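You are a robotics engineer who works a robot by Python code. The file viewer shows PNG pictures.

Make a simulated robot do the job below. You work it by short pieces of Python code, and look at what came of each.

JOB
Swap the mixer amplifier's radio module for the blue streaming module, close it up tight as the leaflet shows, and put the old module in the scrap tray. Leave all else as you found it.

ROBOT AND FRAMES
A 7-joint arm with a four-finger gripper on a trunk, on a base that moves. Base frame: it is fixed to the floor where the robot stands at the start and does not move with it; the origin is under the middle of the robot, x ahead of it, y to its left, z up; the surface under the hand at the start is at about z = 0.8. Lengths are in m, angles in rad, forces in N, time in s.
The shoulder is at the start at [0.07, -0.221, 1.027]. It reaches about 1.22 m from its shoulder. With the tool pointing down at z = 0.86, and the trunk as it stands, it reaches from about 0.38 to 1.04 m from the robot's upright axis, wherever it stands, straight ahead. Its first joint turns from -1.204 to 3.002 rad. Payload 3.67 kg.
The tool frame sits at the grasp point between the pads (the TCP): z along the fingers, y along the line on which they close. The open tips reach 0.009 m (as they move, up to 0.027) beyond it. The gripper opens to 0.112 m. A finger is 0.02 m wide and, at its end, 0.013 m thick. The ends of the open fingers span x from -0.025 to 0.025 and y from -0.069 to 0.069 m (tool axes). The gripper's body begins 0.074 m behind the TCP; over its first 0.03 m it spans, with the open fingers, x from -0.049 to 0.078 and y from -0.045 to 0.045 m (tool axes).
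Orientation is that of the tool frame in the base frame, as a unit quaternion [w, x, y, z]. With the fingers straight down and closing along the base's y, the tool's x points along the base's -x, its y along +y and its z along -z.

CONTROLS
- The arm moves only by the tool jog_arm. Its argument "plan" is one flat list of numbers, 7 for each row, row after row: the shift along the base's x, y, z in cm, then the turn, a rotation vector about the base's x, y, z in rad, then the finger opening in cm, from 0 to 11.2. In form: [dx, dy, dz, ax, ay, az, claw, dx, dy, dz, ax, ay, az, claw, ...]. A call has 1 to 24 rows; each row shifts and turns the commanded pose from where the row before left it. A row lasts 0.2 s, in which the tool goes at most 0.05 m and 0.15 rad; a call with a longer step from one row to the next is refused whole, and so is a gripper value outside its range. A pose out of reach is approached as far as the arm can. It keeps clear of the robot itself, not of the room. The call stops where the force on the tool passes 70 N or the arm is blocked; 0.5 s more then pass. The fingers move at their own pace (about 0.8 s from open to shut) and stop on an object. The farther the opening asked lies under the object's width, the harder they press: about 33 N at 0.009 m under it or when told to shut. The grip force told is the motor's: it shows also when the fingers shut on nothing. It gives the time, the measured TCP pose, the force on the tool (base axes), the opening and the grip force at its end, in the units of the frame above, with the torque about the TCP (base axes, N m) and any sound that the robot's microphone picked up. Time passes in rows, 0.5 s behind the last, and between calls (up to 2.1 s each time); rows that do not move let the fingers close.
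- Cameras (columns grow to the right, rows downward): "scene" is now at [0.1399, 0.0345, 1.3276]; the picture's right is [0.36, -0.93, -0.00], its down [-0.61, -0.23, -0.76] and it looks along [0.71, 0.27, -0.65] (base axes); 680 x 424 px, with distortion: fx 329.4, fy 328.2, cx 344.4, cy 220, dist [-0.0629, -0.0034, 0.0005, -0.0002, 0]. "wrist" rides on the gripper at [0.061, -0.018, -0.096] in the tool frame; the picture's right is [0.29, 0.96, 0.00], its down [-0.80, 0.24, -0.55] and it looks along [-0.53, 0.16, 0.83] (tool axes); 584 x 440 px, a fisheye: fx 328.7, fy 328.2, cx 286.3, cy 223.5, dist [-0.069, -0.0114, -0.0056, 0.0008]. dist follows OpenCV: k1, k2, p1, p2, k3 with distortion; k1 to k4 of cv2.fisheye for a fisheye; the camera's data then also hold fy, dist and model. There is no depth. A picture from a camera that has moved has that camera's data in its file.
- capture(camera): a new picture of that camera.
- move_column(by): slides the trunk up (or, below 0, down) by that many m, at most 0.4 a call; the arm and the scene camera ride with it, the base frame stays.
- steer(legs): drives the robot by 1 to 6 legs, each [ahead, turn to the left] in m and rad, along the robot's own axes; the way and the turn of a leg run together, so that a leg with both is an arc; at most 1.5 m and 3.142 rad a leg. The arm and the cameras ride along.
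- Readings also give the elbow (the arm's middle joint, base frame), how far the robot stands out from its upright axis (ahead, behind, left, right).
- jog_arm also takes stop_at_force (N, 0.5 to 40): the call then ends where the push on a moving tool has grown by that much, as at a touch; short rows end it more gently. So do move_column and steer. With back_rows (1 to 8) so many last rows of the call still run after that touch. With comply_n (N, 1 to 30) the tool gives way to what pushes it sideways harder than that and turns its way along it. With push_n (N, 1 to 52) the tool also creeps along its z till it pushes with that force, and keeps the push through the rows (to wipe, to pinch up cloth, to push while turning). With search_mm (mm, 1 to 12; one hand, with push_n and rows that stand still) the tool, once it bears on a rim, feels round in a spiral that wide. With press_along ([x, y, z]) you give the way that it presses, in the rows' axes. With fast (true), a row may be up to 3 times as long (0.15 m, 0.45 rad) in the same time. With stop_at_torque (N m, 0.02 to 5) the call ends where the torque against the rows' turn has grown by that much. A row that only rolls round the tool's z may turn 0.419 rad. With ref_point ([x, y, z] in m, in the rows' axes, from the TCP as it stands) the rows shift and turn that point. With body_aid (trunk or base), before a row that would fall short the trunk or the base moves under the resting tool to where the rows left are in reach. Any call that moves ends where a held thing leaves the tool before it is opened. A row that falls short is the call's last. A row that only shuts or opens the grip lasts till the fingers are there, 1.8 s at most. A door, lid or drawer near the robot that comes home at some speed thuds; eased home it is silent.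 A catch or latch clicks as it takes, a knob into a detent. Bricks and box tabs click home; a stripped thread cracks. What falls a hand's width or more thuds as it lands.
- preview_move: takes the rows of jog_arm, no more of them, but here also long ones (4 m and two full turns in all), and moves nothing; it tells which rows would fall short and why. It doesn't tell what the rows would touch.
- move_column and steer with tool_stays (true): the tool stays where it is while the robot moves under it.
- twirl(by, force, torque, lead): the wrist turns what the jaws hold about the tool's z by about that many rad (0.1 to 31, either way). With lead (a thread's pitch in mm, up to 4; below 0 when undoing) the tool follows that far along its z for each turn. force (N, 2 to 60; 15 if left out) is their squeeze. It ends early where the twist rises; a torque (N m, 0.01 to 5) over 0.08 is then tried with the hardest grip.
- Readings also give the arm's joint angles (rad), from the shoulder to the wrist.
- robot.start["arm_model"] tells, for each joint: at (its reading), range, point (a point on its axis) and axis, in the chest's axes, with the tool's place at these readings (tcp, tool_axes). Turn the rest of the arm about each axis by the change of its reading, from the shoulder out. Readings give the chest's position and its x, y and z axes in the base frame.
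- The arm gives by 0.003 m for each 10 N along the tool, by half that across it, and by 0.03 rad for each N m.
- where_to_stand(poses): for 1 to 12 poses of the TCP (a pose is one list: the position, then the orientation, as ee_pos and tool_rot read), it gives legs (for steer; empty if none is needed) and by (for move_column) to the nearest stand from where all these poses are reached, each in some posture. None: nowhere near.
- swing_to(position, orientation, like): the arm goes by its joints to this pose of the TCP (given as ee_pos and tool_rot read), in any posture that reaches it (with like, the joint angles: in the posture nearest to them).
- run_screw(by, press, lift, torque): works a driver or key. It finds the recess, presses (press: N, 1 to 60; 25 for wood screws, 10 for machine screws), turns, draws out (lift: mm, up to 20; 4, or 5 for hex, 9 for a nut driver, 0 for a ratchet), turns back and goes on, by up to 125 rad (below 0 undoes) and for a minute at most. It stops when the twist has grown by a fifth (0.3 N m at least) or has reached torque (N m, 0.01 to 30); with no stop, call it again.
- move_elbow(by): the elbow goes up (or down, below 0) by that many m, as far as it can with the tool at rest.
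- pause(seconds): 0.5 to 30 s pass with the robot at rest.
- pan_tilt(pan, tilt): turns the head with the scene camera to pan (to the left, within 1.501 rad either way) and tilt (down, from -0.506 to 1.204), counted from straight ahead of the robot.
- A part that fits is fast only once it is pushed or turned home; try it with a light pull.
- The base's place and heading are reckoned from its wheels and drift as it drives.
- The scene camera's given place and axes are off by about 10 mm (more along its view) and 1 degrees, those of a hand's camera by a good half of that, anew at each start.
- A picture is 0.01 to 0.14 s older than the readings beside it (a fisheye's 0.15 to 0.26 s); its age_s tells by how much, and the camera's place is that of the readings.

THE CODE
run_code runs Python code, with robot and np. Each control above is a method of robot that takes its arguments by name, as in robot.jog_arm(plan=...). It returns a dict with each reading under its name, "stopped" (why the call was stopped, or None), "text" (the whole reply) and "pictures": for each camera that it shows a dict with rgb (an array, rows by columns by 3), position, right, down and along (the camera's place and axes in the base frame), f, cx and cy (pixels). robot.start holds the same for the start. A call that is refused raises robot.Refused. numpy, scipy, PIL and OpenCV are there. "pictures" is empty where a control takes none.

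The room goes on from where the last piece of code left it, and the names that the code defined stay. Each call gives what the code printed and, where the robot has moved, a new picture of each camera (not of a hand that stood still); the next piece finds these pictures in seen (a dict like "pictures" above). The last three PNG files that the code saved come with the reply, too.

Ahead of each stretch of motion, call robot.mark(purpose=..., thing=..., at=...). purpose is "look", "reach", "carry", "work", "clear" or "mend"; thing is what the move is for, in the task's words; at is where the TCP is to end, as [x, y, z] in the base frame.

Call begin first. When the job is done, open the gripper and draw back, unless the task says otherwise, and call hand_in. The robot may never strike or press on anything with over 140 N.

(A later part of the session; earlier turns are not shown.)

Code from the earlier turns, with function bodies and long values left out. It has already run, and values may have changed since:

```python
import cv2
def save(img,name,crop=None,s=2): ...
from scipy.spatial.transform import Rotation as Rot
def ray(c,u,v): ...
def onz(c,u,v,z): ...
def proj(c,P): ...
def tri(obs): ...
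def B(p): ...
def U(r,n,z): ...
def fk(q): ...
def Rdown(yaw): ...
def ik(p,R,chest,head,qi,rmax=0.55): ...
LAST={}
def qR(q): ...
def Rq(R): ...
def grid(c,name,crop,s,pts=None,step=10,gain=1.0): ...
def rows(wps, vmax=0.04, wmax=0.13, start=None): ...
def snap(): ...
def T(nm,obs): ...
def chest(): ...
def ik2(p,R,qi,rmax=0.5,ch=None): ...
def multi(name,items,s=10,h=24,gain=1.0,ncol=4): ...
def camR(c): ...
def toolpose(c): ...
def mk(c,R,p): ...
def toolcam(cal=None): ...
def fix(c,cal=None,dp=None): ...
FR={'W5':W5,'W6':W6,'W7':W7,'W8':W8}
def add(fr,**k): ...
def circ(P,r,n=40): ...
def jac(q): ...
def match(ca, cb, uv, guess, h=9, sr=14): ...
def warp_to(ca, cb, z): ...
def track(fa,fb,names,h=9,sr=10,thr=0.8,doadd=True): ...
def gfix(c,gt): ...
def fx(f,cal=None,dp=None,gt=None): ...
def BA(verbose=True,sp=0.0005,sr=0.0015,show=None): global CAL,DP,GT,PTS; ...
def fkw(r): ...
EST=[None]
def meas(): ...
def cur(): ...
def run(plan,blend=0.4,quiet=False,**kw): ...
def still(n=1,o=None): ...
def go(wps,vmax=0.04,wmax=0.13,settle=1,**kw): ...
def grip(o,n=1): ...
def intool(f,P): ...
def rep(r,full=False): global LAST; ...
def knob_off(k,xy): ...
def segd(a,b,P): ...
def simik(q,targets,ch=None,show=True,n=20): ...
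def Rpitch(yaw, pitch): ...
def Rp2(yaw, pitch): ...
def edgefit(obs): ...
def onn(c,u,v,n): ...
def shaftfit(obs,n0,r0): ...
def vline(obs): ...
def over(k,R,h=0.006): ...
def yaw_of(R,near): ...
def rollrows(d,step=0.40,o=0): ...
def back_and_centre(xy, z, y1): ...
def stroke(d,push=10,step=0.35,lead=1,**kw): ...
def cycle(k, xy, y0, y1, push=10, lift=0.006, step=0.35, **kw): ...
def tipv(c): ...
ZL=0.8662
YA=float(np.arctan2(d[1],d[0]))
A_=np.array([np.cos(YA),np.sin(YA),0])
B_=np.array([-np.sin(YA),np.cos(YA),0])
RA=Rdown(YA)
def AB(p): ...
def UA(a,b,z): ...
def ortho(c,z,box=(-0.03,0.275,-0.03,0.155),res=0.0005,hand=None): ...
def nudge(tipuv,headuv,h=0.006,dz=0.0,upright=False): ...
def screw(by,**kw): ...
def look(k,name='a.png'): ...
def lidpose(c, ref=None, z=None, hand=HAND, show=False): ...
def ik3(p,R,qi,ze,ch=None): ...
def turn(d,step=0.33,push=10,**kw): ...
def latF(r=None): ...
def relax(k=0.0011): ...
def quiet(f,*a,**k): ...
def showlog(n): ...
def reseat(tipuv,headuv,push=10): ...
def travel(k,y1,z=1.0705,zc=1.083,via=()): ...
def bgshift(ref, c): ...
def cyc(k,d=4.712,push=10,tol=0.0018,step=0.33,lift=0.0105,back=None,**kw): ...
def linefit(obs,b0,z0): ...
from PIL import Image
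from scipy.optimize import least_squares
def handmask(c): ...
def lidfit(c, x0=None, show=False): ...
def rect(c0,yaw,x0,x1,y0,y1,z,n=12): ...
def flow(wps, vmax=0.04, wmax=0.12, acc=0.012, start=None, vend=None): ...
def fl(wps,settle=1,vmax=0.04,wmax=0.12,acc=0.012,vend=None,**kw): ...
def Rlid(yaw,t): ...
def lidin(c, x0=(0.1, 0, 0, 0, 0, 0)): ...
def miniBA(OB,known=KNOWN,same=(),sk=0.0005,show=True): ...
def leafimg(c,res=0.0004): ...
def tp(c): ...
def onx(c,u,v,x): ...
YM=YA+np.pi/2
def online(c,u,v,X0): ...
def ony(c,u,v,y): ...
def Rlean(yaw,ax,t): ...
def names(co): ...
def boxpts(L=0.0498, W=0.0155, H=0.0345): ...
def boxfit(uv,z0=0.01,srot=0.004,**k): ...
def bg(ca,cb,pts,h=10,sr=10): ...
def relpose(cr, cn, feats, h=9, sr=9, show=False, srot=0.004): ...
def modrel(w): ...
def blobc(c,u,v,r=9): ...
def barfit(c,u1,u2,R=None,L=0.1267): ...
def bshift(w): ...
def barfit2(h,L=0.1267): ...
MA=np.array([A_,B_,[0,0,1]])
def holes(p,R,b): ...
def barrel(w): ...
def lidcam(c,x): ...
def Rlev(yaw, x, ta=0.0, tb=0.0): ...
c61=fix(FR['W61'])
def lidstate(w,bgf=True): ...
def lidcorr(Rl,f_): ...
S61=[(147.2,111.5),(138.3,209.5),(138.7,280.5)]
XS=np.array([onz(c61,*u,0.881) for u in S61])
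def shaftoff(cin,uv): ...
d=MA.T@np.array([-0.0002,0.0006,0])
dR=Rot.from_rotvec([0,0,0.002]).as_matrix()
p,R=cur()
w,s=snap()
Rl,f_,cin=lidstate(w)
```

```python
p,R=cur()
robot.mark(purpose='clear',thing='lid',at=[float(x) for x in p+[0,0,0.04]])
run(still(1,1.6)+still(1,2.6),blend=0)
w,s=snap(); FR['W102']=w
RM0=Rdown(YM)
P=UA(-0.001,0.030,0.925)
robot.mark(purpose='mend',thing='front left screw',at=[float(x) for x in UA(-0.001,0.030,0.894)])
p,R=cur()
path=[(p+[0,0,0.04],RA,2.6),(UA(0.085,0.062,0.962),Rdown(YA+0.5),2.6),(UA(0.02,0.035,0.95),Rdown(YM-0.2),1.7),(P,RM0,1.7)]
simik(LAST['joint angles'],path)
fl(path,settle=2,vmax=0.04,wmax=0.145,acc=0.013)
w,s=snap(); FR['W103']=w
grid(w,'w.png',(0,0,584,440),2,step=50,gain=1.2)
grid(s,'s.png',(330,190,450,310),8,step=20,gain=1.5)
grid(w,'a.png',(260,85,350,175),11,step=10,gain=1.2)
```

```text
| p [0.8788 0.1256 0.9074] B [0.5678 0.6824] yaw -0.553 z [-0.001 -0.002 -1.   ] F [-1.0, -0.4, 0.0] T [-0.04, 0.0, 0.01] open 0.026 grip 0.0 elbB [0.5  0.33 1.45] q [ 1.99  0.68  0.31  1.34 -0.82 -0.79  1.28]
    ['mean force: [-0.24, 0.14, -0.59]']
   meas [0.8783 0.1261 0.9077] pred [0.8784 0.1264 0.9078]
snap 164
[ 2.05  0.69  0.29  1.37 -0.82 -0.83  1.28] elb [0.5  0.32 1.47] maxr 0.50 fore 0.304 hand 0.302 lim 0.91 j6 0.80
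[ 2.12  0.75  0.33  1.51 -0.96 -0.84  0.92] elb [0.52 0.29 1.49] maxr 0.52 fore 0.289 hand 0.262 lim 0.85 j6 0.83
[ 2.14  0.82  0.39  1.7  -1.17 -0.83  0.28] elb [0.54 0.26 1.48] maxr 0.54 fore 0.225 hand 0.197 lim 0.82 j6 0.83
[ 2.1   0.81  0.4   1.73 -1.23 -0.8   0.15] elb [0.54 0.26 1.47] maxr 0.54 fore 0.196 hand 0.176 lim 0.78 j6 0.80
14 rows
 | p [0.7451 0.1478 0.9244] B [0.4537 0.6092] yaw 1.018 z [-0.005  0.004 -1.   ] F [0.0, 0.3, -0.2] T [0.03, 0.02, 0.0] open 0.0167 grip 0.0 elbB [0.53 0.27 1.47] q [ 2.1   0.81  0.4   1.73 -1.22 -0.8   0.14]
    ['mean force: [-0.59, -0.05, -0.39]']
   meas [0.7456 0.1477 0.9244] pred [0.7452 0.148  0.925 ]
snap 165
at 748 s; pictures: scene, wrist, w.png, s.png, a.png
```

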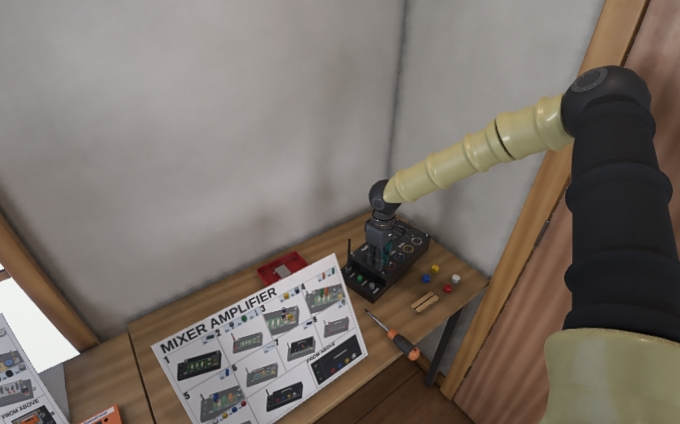

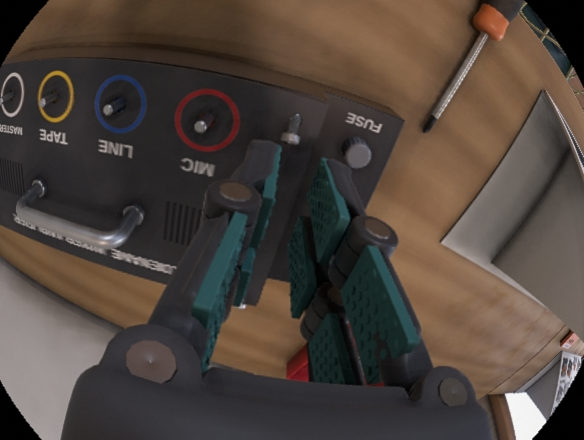

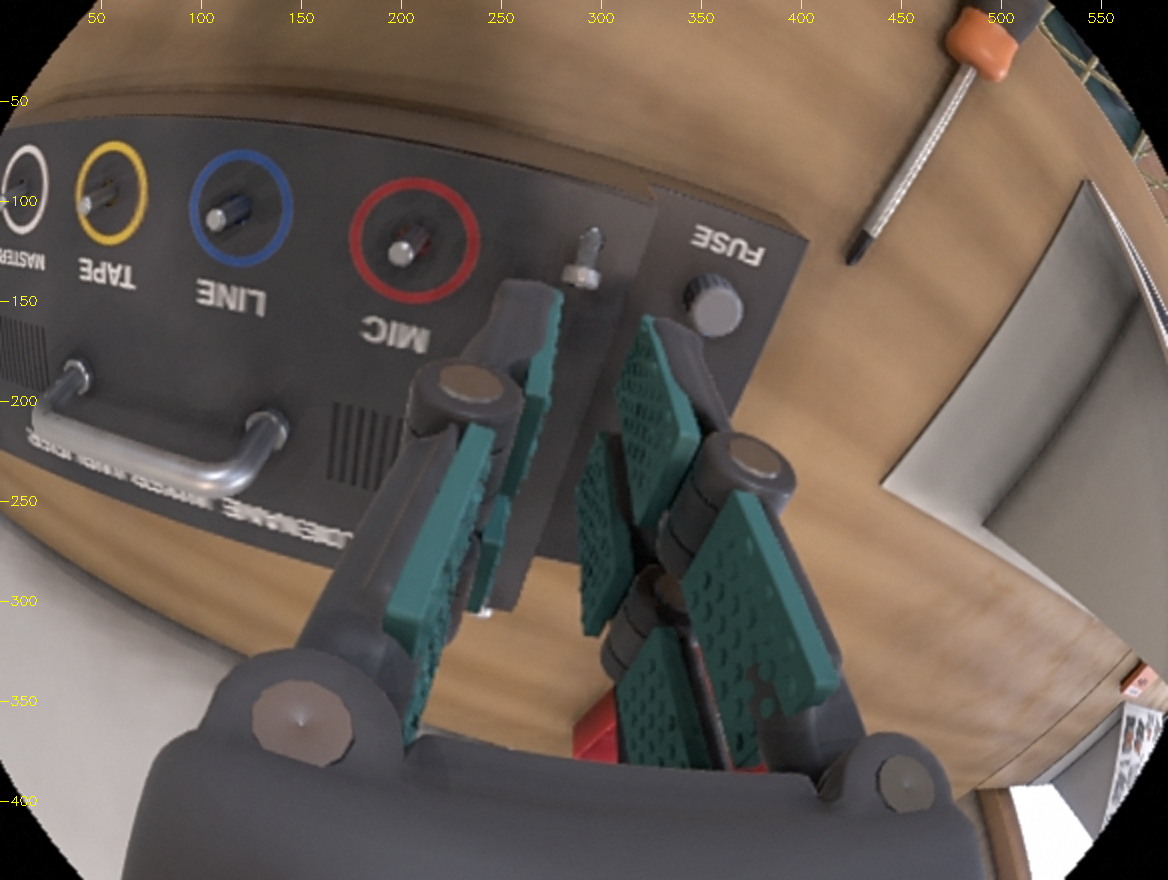

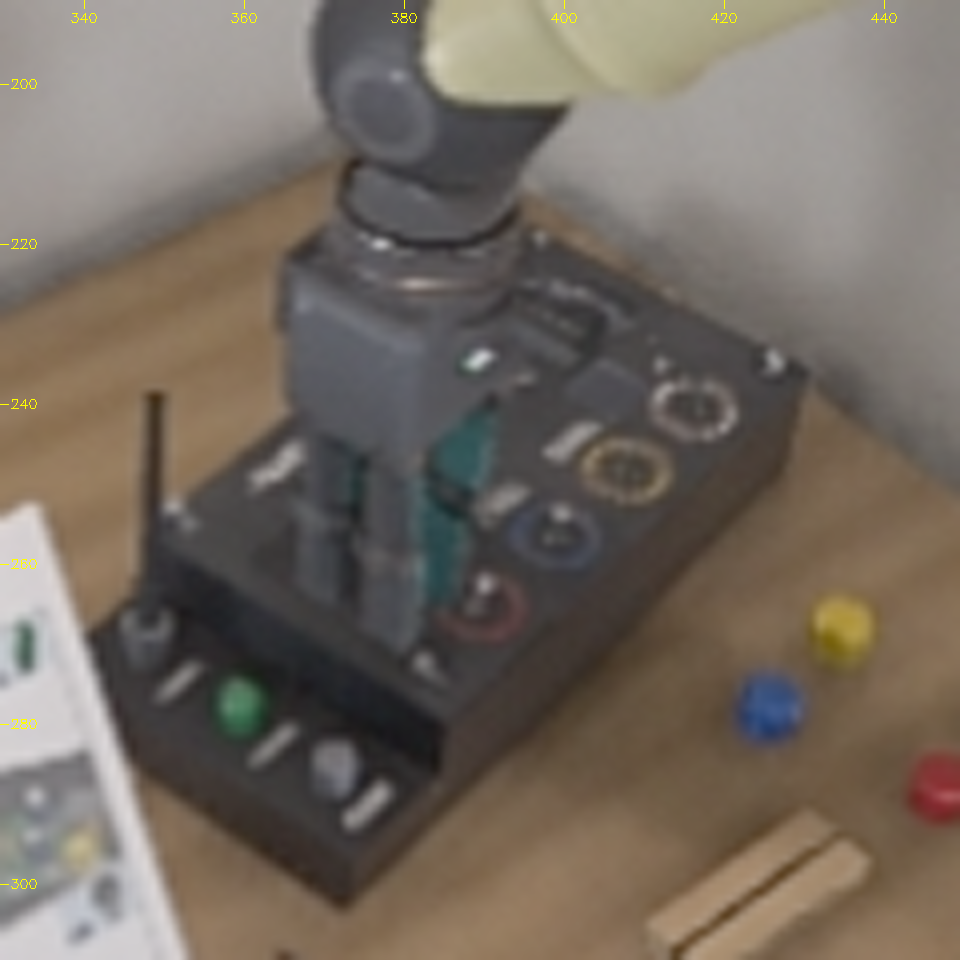

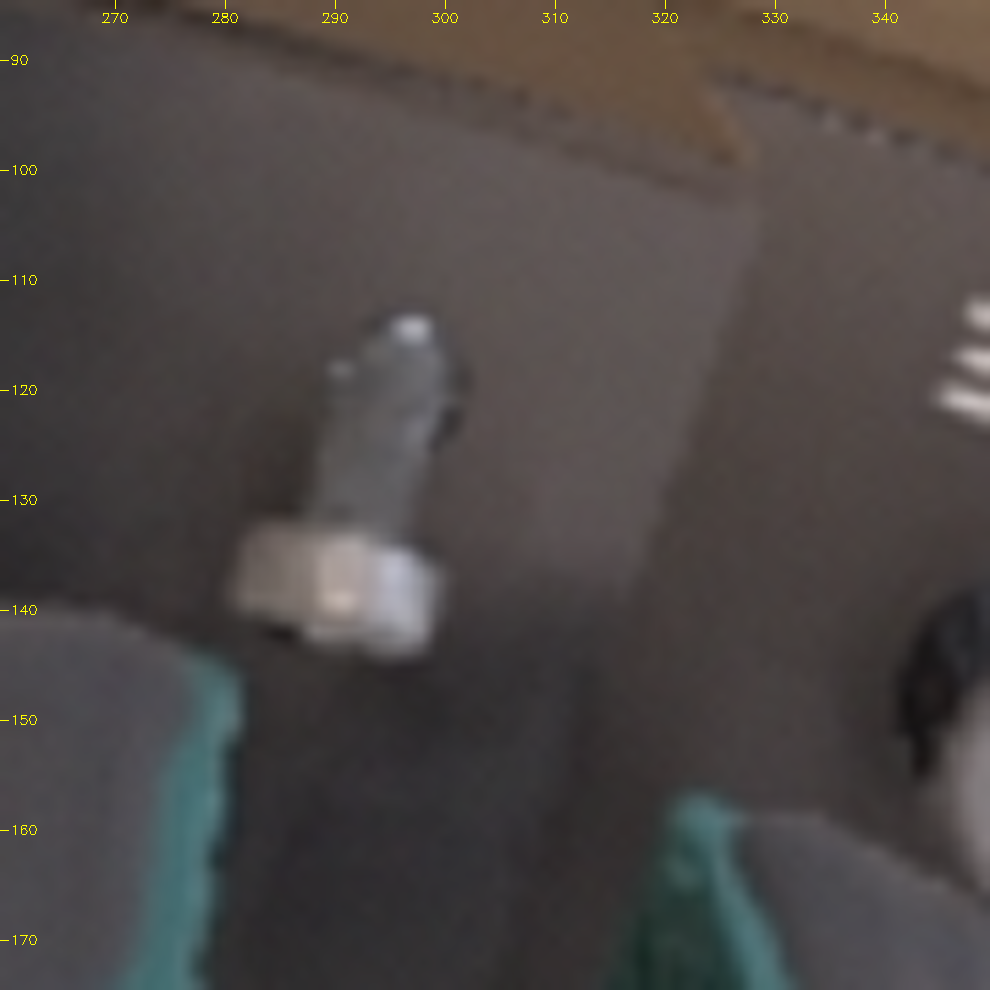

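```python
HM=np.zeros((440,584),np.uint8)
cv2.fillPoly(HM,[np.array([(60,440),(75,365),(105,325),(150,320),(200,200),(225,178),(243,136),(285,138),(275,200),(255,300),(285,300),(300,200),(320,153),(350,163),(365,210),(400,235),(425,340),(485,380),(500,440)])],1)
c=lidpose(fix(w),hand=HM,show=True); C103=c
pv,Rv=tp(c); print('seen TCP',AB(pv).round(4),'meas',AB(meas()[0]).round(4),(MA@Rot.from_matrix(Rv@RM0.T).as_rotvec()*1000).round(1))
def scrpts(T,d,Ls=0.010,rs=0.002,rh=0.004,hh=0.003,n=24):
    d=d/np.linalg.norm(d); e1=np.cross(d,[0.1,0.2,0.9]); e1/=np.linalg.norm(e1); e2=np.cross(d,e1); t=np.linspace(0,2*np.pi,n,endpoint=False)[:,None]; ci=np.cos(t)*e1+np.sin(t)*e2
    return np.r_[T+rs*ci,T+Ls*d+rh*ci,T+(Ls+hh)*d+rh*ci]
def dirv(az,e): return np.cos(e)*(np.cos(az)*B_+np.sin(az)*A_)+np.sin(e)*np.array([0,0,1])
for nm,u,v,dz in (('headL',280.6,136.3,.004),('headR',299.7,140.5,.004),('under',291,132.8,.0075),('top',289,142.5,.008),('tip',297,114.3,.001),('holeR',302.3,119.5,0)): print(nm,(AB(onz(c,u,v,ZL+dz))*1000).round(1))
print('ray elev',np.degrees(np.arcsin(-ray(c,290,138)[2])),AB(c['position']))
pts=np.r_[circ(UA(0,0,ZL),0.0025,24),scrpts(UA(0,-0.0015,ZL+0.0003),dirv(0,0.37))]
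grid(c,'a.png',(270,100,320,155),18,pts=proj(c,pts),step=5,gain=1.3)
im,_=ortho(c,ZL,box=(-0.03,0.13,-0.03,0.06),res=0.000125); Image.fromarray(im).save('o.png')
```

```text
0.0446 0.038 2.3 0.9 0.97
0.0963 0.038 1.9 0.7 0.94
0.148 0.038 1.2 0.5 0.91
0.0963 0.018 1.9 5.2 0.34
0.148 0.018 1.1 0.6 0.77
0.1 0.12 1.6 -0.1 0.58
0.15 0.12 1.4 -0.8 0.48
0.197 0.12 0.6 -1.0 0.69
lidpose 5 [-0.0003 -0.002   0.0028 -0.003  -0.0001  0.0011] rms 0.14
seen TCP [-0.0026  0.0284  0.9256] meas [-0.0005  0.0299  0.9244] [1.4 1.4 0.2]
headL [  5.    9.6 870.2]
headR [ -4.7   9.  870.2]
under [  1.    5.3 873.7]
top [  0.5  10.3 874.2]
tip [  0.3  -3.  867.2]
holeR [ -3.1  -0.9 866.2]
ray elev 70.97584459765524 [ 0.0179 -0.0413  1.0253]
at 748 s; pictures: a.png, o.png
```

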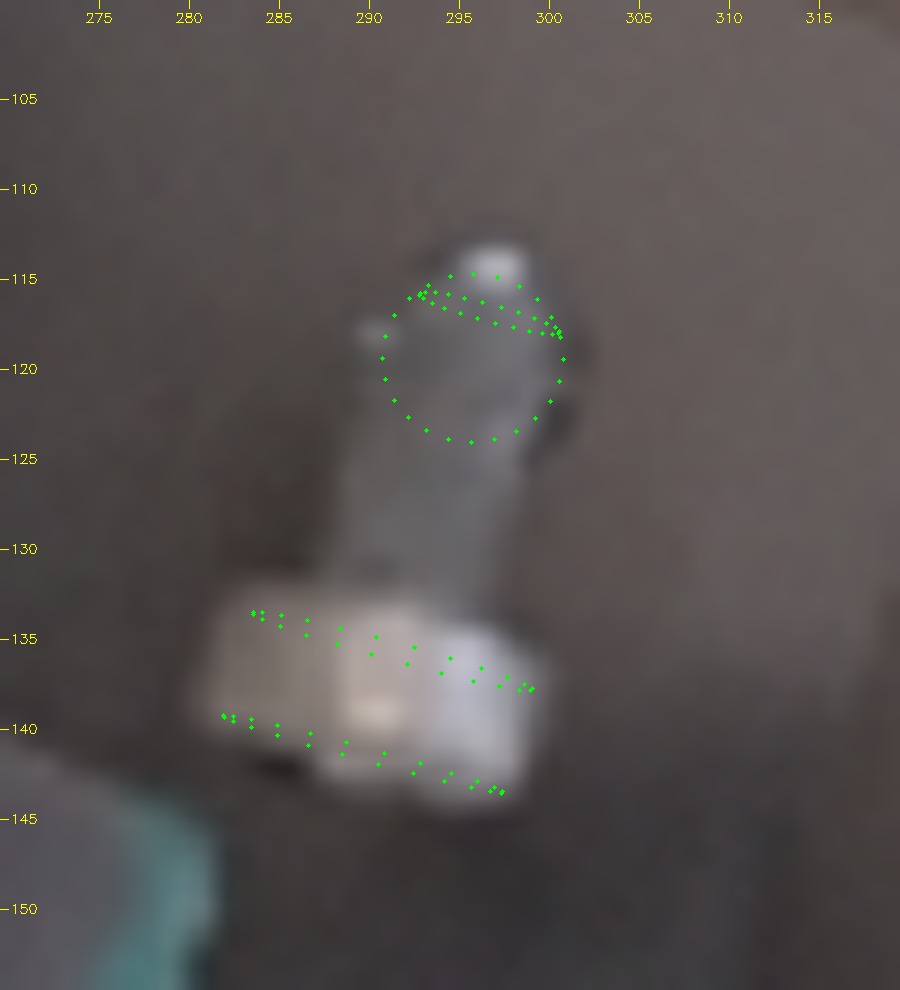

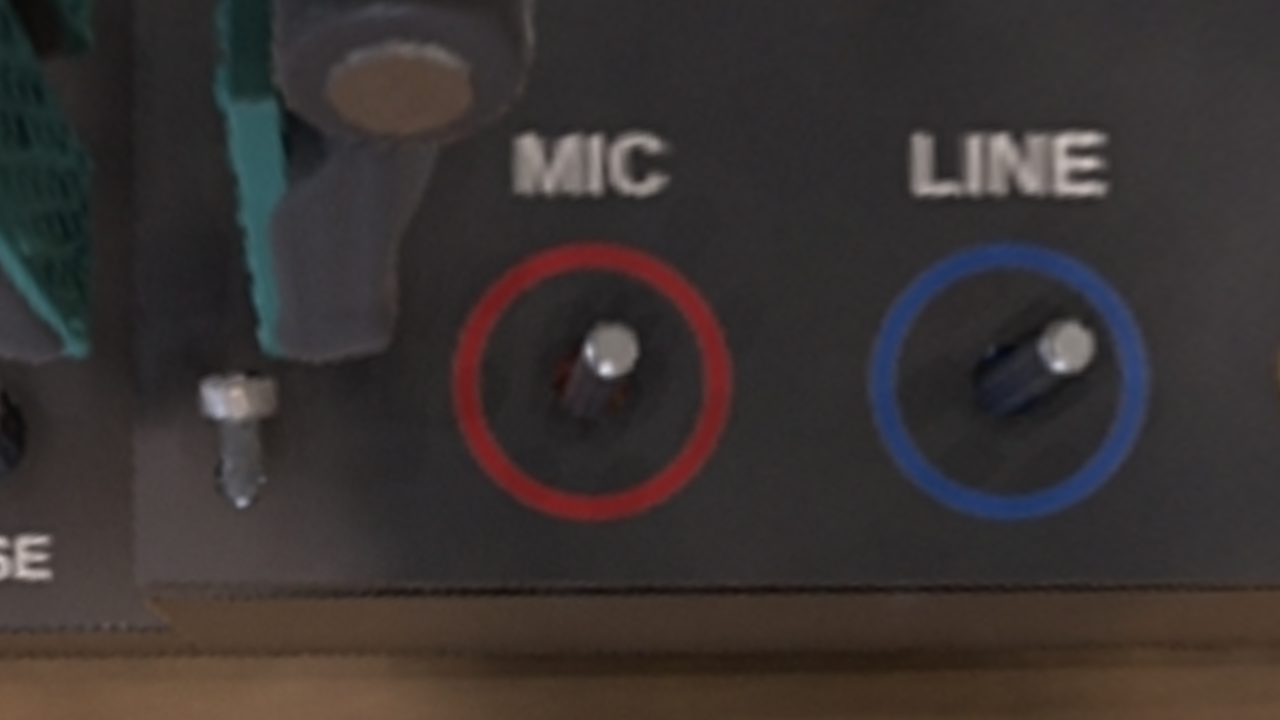

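```python
pm,Rm=meas(); EST[0]=(pm,Rm)
P=pm+MA.T@np.array([0.0030,0.0008,0]); P[2]=0.8942
r=go([(P+[0,0,0.012],RM0,1.7,0.009),(P+[0,0,0.003],RM0,1.7,0.0045),(P,RM0,1.7,0.0015)],settle=2,stop_at_force=2.5)
w,s=snap(); FR['W104']=w
c=lidpose(fix(w),hand=HM); pv,Rv=tp(c); print('seen TCP',AB(pv).round(4),'meas',AB(meas()[0]).round(4))
grid(w,'a.png',(260,110,350,190),12,step=10,gain=1.4,pts=proj(toolcam(),[(0.0205,0.0005,0.0232),(0.025,0.0085,0.026),(0.025,-0.0085,0.026)]))
```

```text
| p [0.7482 0.1474 0.8942] B [0.4563 0.611 ] yaw 1.027 z [-0.004 -0.005 -1.   ] F [-0.3, -1.0, 0.7] T [-0.02, 0.0, 0.03] open 0.0167 grip 0.0 elbB [0.53 0.28 1.46] q [ 2.04  0.79  0.4   1.7  -1.23 -0.76  0.14]
    ['mean force: [-0.05, 0.03, 0.68]']
   meas [0.7478 0.1472 0.8941] pred [0.7486 0.1468 0.8942]
snap 166
lidpose 4 [-0.0015 -0.0007 -0.0058  0.0005 -0.0002 -0.0002] rms 2.11
seen TCP [0.0023 0.0304 0.8937] meas [0.0016 0.0306 0.8941]
at 750 s; pictures: scene, wrist, a.png
```

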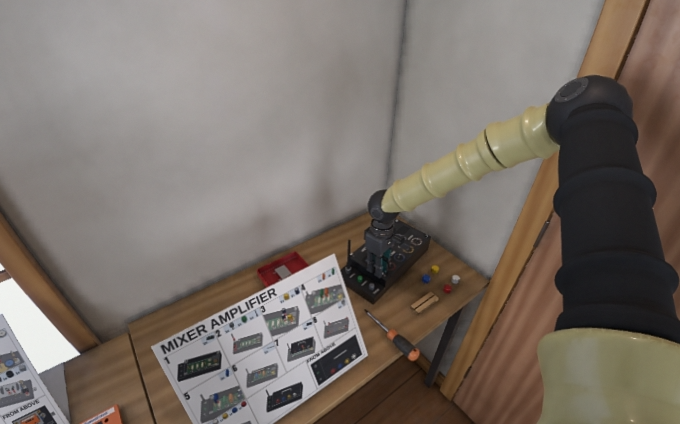

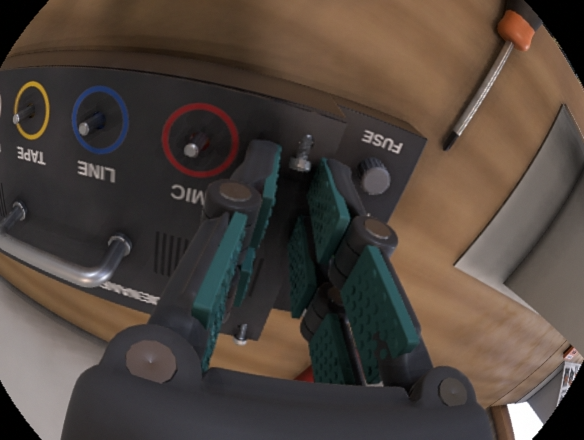

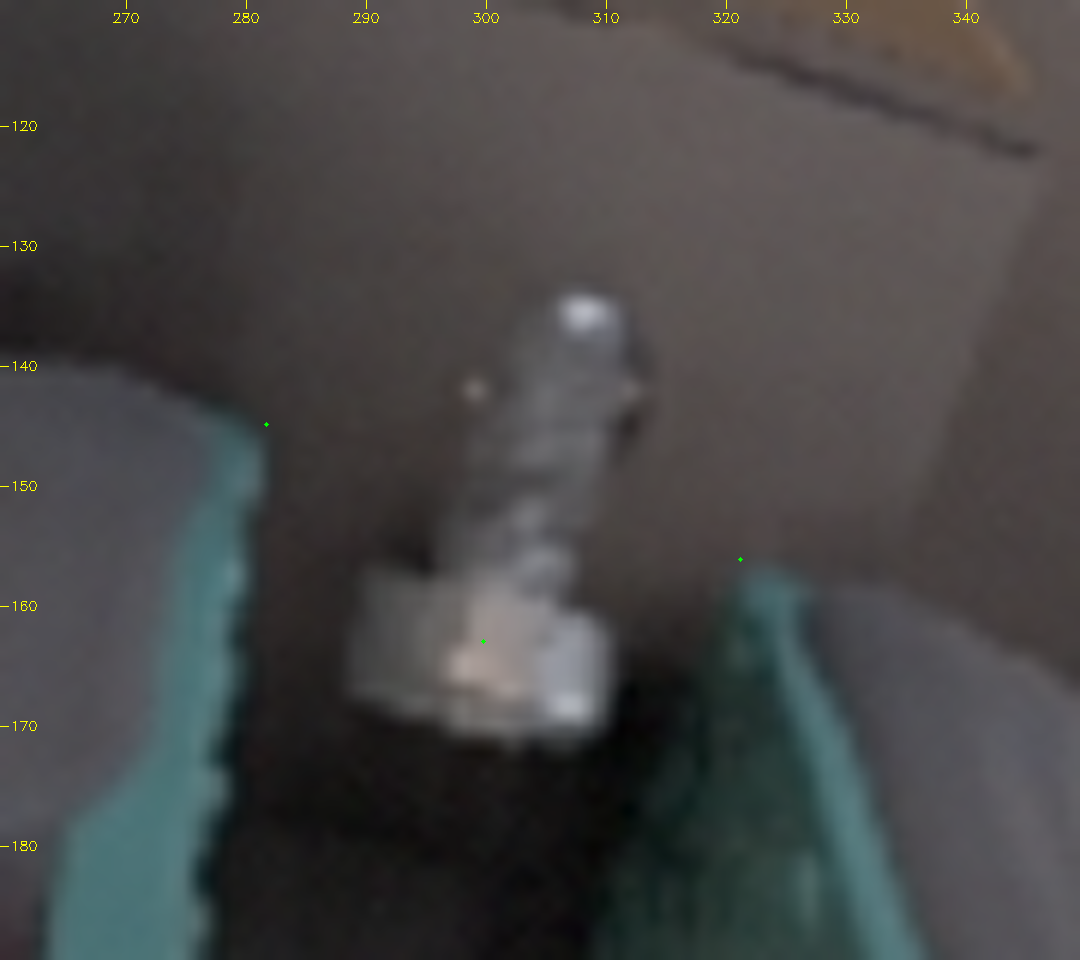

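```python
grip(0.55)
w,s=snap(); FR['W105']=w
grid(w,'a.png',(260,110,350,190),12,step=10,gain=1.4,pts=proj(toolcam(),[(0.0205,0.0005,0.0232)]))
```

```text
| p [0.7481 0.1475 0.8945] B [0.4562 0.611 ] yaw 1.027 z [-0.003 -0.006 -1.   ] F [0.0, -1.1, 0.8] T [-0.03, 0.05, 0.01] open 0.009 grip 9.6 elbB [0.53 0.28 1.46] q [ 2.04  0.79  0.41  1.7  -1.23 -0.76  0.13]
    ['mean force: [0.35, -0.16, 0.46]']
   meas [0.7477 0.1473 0.8944] pred [0.7483 0.147  0.8942]
snap 167
at 751 s; pictures: scene, wrist, a.png
```

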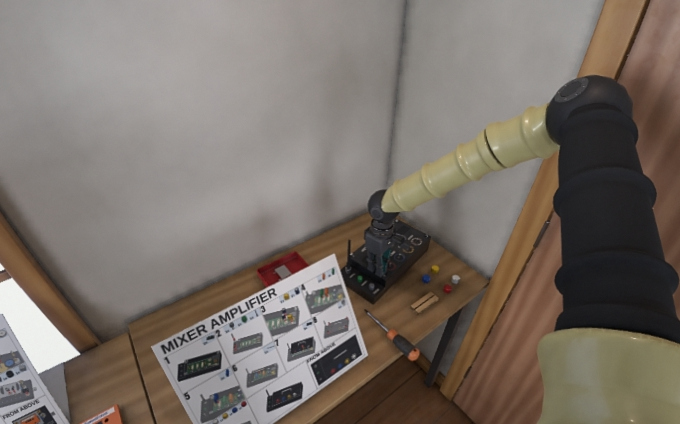

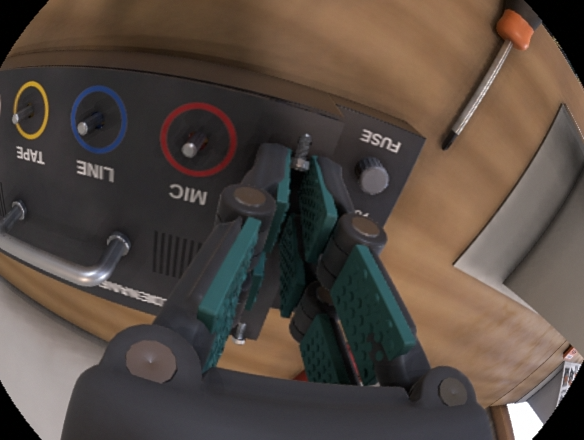

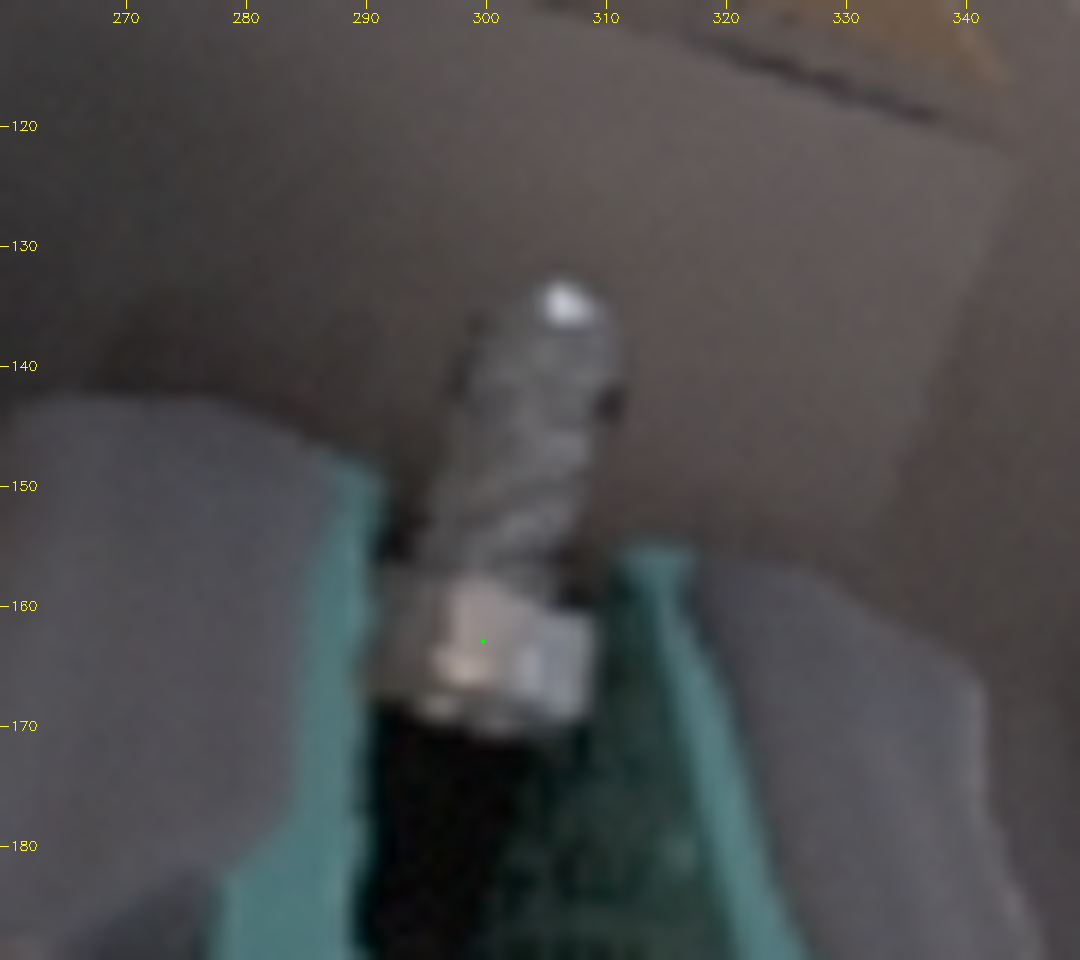

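```python
t=toolcam()
def onzt(u,v,z): d=ray(t,u,v); return t['position']+d*(z-t['position'][2])/d[2]
TT=onzt(307,132.8,0.0272); HH=onzt(299.3,163.5,0.0232); HO=onzt(304.3,140,0.028); print(TT*1000,HH*1000,HO*1000)
pm,Rm=meas(); Hole=pm+Rm@HO; print('hole in arm frame',AB(Hole).round(4))
ax_t=(TT-HH)/np.linalg.norm(TT-HH); print('axis in tool',ax_t,np.degrees(np.arcsin(ax_t[2])))
def Rtilt(th,yaw=YM): return Rot.from_rotvec([0,0,yaw-YM]).as_matrix()@Rot.from_rotvec(th*A_).as_matrix()@RM0
T0w=pm+Rm@TT
def tipto(X,R,T=None): return X-R@(TT if T is None else T)
th1=1.19
path=[(tipto(T0w+(Hole-T0w)*[1,1,0]*min(1,k/4)+[0,0,dz],Rtilt(th1*k/8)),Rtilt(th1*k/8),None) for k,dz in ((0.3,0.002),(2,0.004),(4,0.005),(6,0.0045),(8,0.003))]
simik(LAST['joint angles'],path)
plan=flow(path,0.02,0.1,0.008); print(len(plan))
pv=robot.preview_move(plan=[float(x) for r_ in plan for x in r_]); print(pv['text'][:400])
```

```text
[32.6538 -0.14   27.2   ] [20.216   0.3851 23.2   ] [29.0688 -0.0869 28.    ]
hole in arm frame [0.0018 0.0014 0.8666]
axis in tool [ 0.9512 -0.0402  0.3059] 17.812920834339394
[ 2.06  0.82  0.39  1.72 -1.27 -0.72  0.16] elb [0.54 0.27 1.46] maxr 0.54 fore 0.187 hand 0.178 lim 0.79 j6 0.72
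[ 2.14  0.91  0.32  1.84 -1.5  -0.47  0.31] elb [0.56 0.22 1.46] maxr 0.56 fore 0.189 hand 0.180 lim 0.67 j6 0.47
[ 2.12  1.13  0.38  1.93 -2.06 -0.31  0.67] elb [0.6  0.13 1.41] maxr 0.60 fore 0.207 hand 0.185 lim 0.58 j6 0.31
[ 1.72  1.39  0.83  1.98 -2.7  -0.23  1.03] elb [0.62 0.03 1.31] maxr 0.62 fore 0.239 hand 0.189 lim 0.16 j6 0.23
[ 0.78  1.45  1.72  1.96 -4.22 -0.23  2.38] elb [ 0.62 -0.02  1.25] maxr 0.62 fore 0.264 hand 0.191 lim -1.36 j6 0.17
14
every row is in reach
at 751 s; pictures: scene, wrist
```

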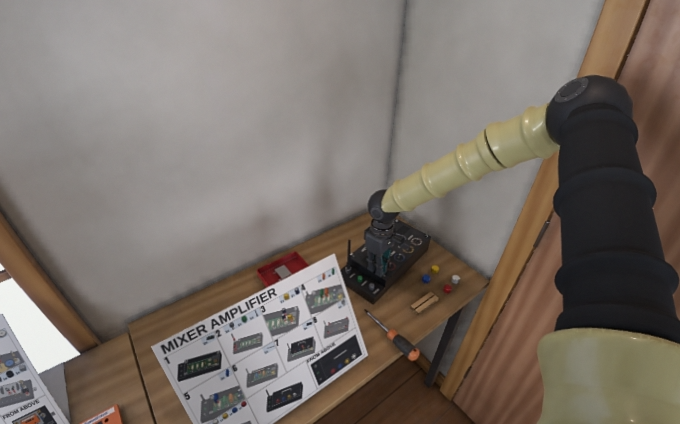

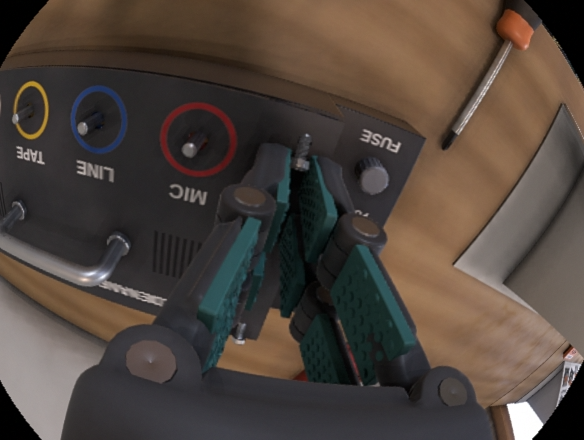

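```python
print(pv.keys())
for yf in (0.7,0.5,0.3):
    print(yf)
    path=[(tipto(T0w+(Hole-T0w)*[1,1,0]*min(1,k/4)+[0,0,dz],Rtilt(th1*k/8,YM+(yf-YM)*fy)),Rtilt(th1*k/8,YM+(yf-YM)*fy),None) for k,dz,fy in ((0.2,0.003,0),(1.5,0.009,0.5),(3.5,0.011,1),(6,0.009,1),(8,0.004,1))]
    simik(LAST['joint angles'],path)
```

```text
dict_keys(['stopped', 'text', 'every row is in reach', 'pictures'])
0.7
[ 2.06  0.81  0.4   1.72 -1.25 -0.73  0.16] elb [0.54 0.27 1.46] maxr 0.54 fore 0.187 hand 0.178 lim 0.80 j6 0.73
[ 2.15  0.85  0.3   1.82 -1.45 -0.52  0.47] elb [0.55 0.24 1.48] maxr 0.55 fore 0.189 hand 0.180 lim 0.69 j6 0.52
[ 2.14  1.06  0.37  1.97 -2.23 -0.5   1.19] elb [0.59 0.16 1.43] maxr 0.59 fore 0.199 hand 0.179 lim 0.55 j6 0.40
[ 1.83  1.32  0.69  2.07 -3.03 -0.57  1.61] elb [0.62 0.06 1.33] maxr 0.62 fore 0.207 hand 0.176 lim -0.17 j6 0.51
[ 1.55  1.37  0.85  2.07 -3.72 -0.69  2.11] elb [0.62 0.04 1.29] maxr 0.62 fore 0.224 hand 0.174 lim -0.86 j6 0.57
0.5
[ 2.06  0.81  0.4   1.72 -1.25 -0.73  0.16] elb [0.54 0.27 1.46] maxr 0.54 fore 0.187 hand 0.178 lim 0.80 j6 0.73
[ 2.15  0.83  0.27  1.82 -1.47 -0.51  0.6 ] elb [0.54 0.25 1.49] maxr 0.54 fore 0.189 hand 0.180 lim 0.69 j6 0.51
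[ 2.13  1.02  0.37  1.98 -2.31 -0.61  1.47] elb [0.58 0.18 1.44] maxr 0.58 fore 0.190 hand 0.171 lim 0.53 j6 0.42
[ 1.89  1.23  0.59  2.1  -3.04 -0.79  1.84] elb [0.62 0.1  1.35] maxr 0.62 fore 0.190 hand 0.161 lim -0.18 j6 0.62
[ 1.68  1.26  0.68  2.11 -3.56 -0.98  2.15] elb [0.62 0.09 1.31] maxr 0.62 fore 0.191 hand 0.154 lim -0.70 j6 0.80
0.3
[ 2.06  0.81  0.4   1.72 -1.25 -0.73  0.16] elb [0.54 0.27 1.46] maxr 0.54 fore 0.187 hand 0.178 lim 0.80 j6 0.73
[ 2.16  0.8   0.25  1.82 -1.49 -0.5   0.73] elb [0.53 0.25 1.49] maxr 0.54 fore 0.189 hand 0.180 lim 0.69 j6 0.50
[ 2.13  0.96  0.35  1.99 -2.33 -0.7   1.72] elb [0.57 0.2  1.45] maxr 0.57 fore 0.172 hand 0.161 lim 0.52 j6 0.43
[ 1.95  1.1   0.49  2.11 -2.98 -0.98  2.07] elb [0.6  0.16 1.38] maxr 0.60 fore 0.167 hand 0.143 lim -0.11 j6 0.71
[ 1.77  1.1   0.54  2.12 -3.38 -1.24  2.27] elb [0.6  0.17 1.34] maxr 0.60 fore 0.157 hand 0.130 lim -0.52 j6 0.99
at 751 s; pictures: none, as the robot has not moved
```

```python
for yf in (1.15,1.3,1.5):
    print(yf)
    path=[(tipto(T0w+(Hole-T0w)*[1,1,0]*min(1,k/4)+[0,0,dz],Rtilt(th1*k/8,YM+(yf-YM)*fy)),Rtilt(th1*k/8,YM+(yf-YM)*fy),None) for k,dz,fy in ((0.2,0.003,0),(1.5,0.009,0.6),(3.5,0.011,1),(6,0.009,1),(8,0.004,1))]
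    simik(LAST['joint angles'],path)
    plan=flow(path,0.02,0.1,0.008); print(len(plan),robot.preview_move(plan=[float(x) for r_ in plan for x in r_])['text'][:200])
```

```text
1.15
[ 2.06  0.81  0.4   1.72 -1.25 -0.73  0.16] elb [0.54 0.27 1.46] maxr 0.54 fore 0.187 hand 0.178 lim 0.80 j6 0.73
[ 2.12  0.91  0.37  1.81 -1.39 -0.56  0.15] elb [0.56 0.22 1.46] maxr 0.56 fore 0.189 hand 0.180 lim 0.70 j6 0.56
[ 2.16  1.07  0.33  1.9  -1.62 -0.31  0.19] elb [0.59 0.15 1.43] maxr 0.59 fore 0.204 hand 0.184 lim 0.62 j6 0.31
[ 1.9   1.36  0.64  1.94 -2.16 -0.1   0.44] elb [0.62 0.04 1.33] maxr 0.62 fore 0.242 hand 0.189 lim 0.58 j6 0.10
[ 0.28  1.42  2.3   1.9  -2.36  0.1   0.42] elb [ 0.61 -0.04  1.22] maxr 0.62 fore 0.281 hand 0.193 lim 0.26 j6 0.00
14 every row is in reach
1.3
[ 2.06  0.81  0.4   1.72 -1.25 -0.73  0.16] elb [0.54 0.27 1.46] maxr 0.54 fore 0.187 hand 0.178 lim 0.80 j6 0.73
[ 2.1   0.93  0.39  1.8  -1.37 -0.58  0.03] elb [0.56 0.22 1.45] maxr 0.56 fore 0.189 hand 0.180 lim 0.71 j6 0.58
[ 2.1   1.14  0.45  1.86 -1.39 -0.39 -0.22] elb [0.6  0.13 1.41] maxr 0.60 fore 0.206 hand 0.184 lim 0.65 j6 0.39
[ 1.73  1.39  0.84  1.88 -0.95 -0.19 -0.87] elb [0.62 0.03 1.31] maxr 0.62 fore 0.251 hand 0.190 lim 0.63 j6 0.19
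[ 0.76  1.44  1.79  1.83  0.29 -0.26 -2.25] elb [ 0.62 -0.02  1.25] maxr 0.62 fore 0.298 hand 0.193 lim 0.64 j6 0.17
15 every row is in reach
1.5
[ 2.06  0.81  0.4   1.72 -1.25 -0.73  0.16] elb [0.54 0.27 1.46] maxr 0.54 fore 0.187 hand 0.178 lim 0.80 j6 0.73
[ 2.09  0.95  0.43  1.8  -1.34 -0.61 -0.13] elb [0.57 0.21 1.44] maxr 0.57 fore 0.189 hand 0.180 lim 0.71 j6 0.61
[ 2.    1.18  0.59  1.82 -1.19 -0.51 -0.62] elb [0.61 0.12 1.38] maxr 0.61 fore 0.208 hand 0.183 lim 0.69 j6 0.51
[ 1.64  1.37  0.96  1.79 -0.62 -0.39 -1.33] elb [0.62 0.04 1.31] maxr 0.62 fore 0.262 hand 0.188 lim 0.69 j6 0.39
[ 1.22  1.41  1.3   1.72  0.13 -0.5  -2.12] elb [0.62 0.01 1.27] maxr 0.62 fore 0.317 hand 0.190 lim 0.72 j6 0.39
16 every row is in reach
at 751 s; pictures: scene, wrist
```

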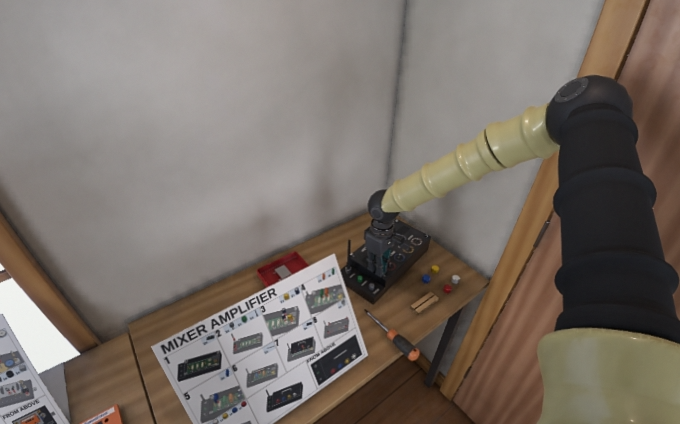

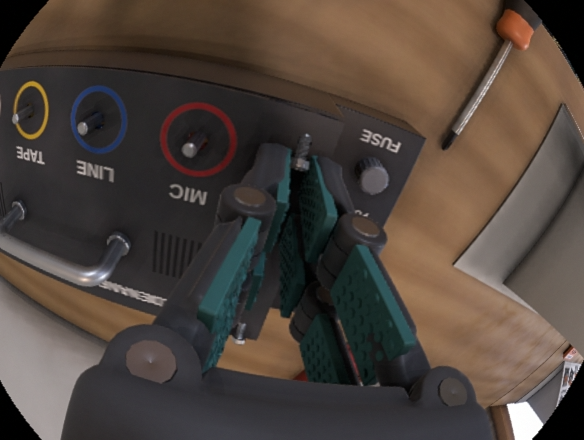

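```python
yf=1.4
path=[(tipto(T0w+(Hole-T0w)*[1,1,0]*min(1,k/4)+[0,0,dz],Rtilt(th1*k/8,YM+(yf-YM)*fy)),Rtilt(th1*k/8,YM+(yf-YM)*fy),None) for k,dz,fy in ((0.0,0.005,0),(1.5,0.012,0.6),(3.5,0.015,1),(6,0.012,1),(8,0.006,1))]
plan=flow(path,0.02,0.09,0.006); print(len(plan),robot.preview_move(plan=[float(x) for r_ in plan for x in r_])['text'][:200])
robot.mark(purpose='mend',thing='front left screw',at=[float(x) for x in path[-1][0]])
r=run(plan+still(2))
w,s=snap(); FR['W106']=w
grid(w,'w.png',(0,0,584,440),2,step=50,gain=1.2)
grid(w,'a.png',(260,100,350,180),12,step=10,gain=1.4)
```

```text
18 every row is in reach
 | p [0.7296 0.1096 0.9132] B [0.4679 0.5705] yaw 1.403 z [ 0.158  0.916 -0.368] F [0.1, 0.6, -0.3] T [0.01, -0.05, 0.02] open 0.009 grip 10.1 elbB [0.62 0.   1.27] q [ 1.25  1.43  1.27  1.78  0.27 -0.39 -2.22]
    ['mean force: [-0.24, 0.31, 0.15]']
   meas [0.7304 0.11   0.9128] pred [0.7303 0.1093 0.9138]
snap 168
at 755 s; pictures: scene, wrist, w.png, a.png
```

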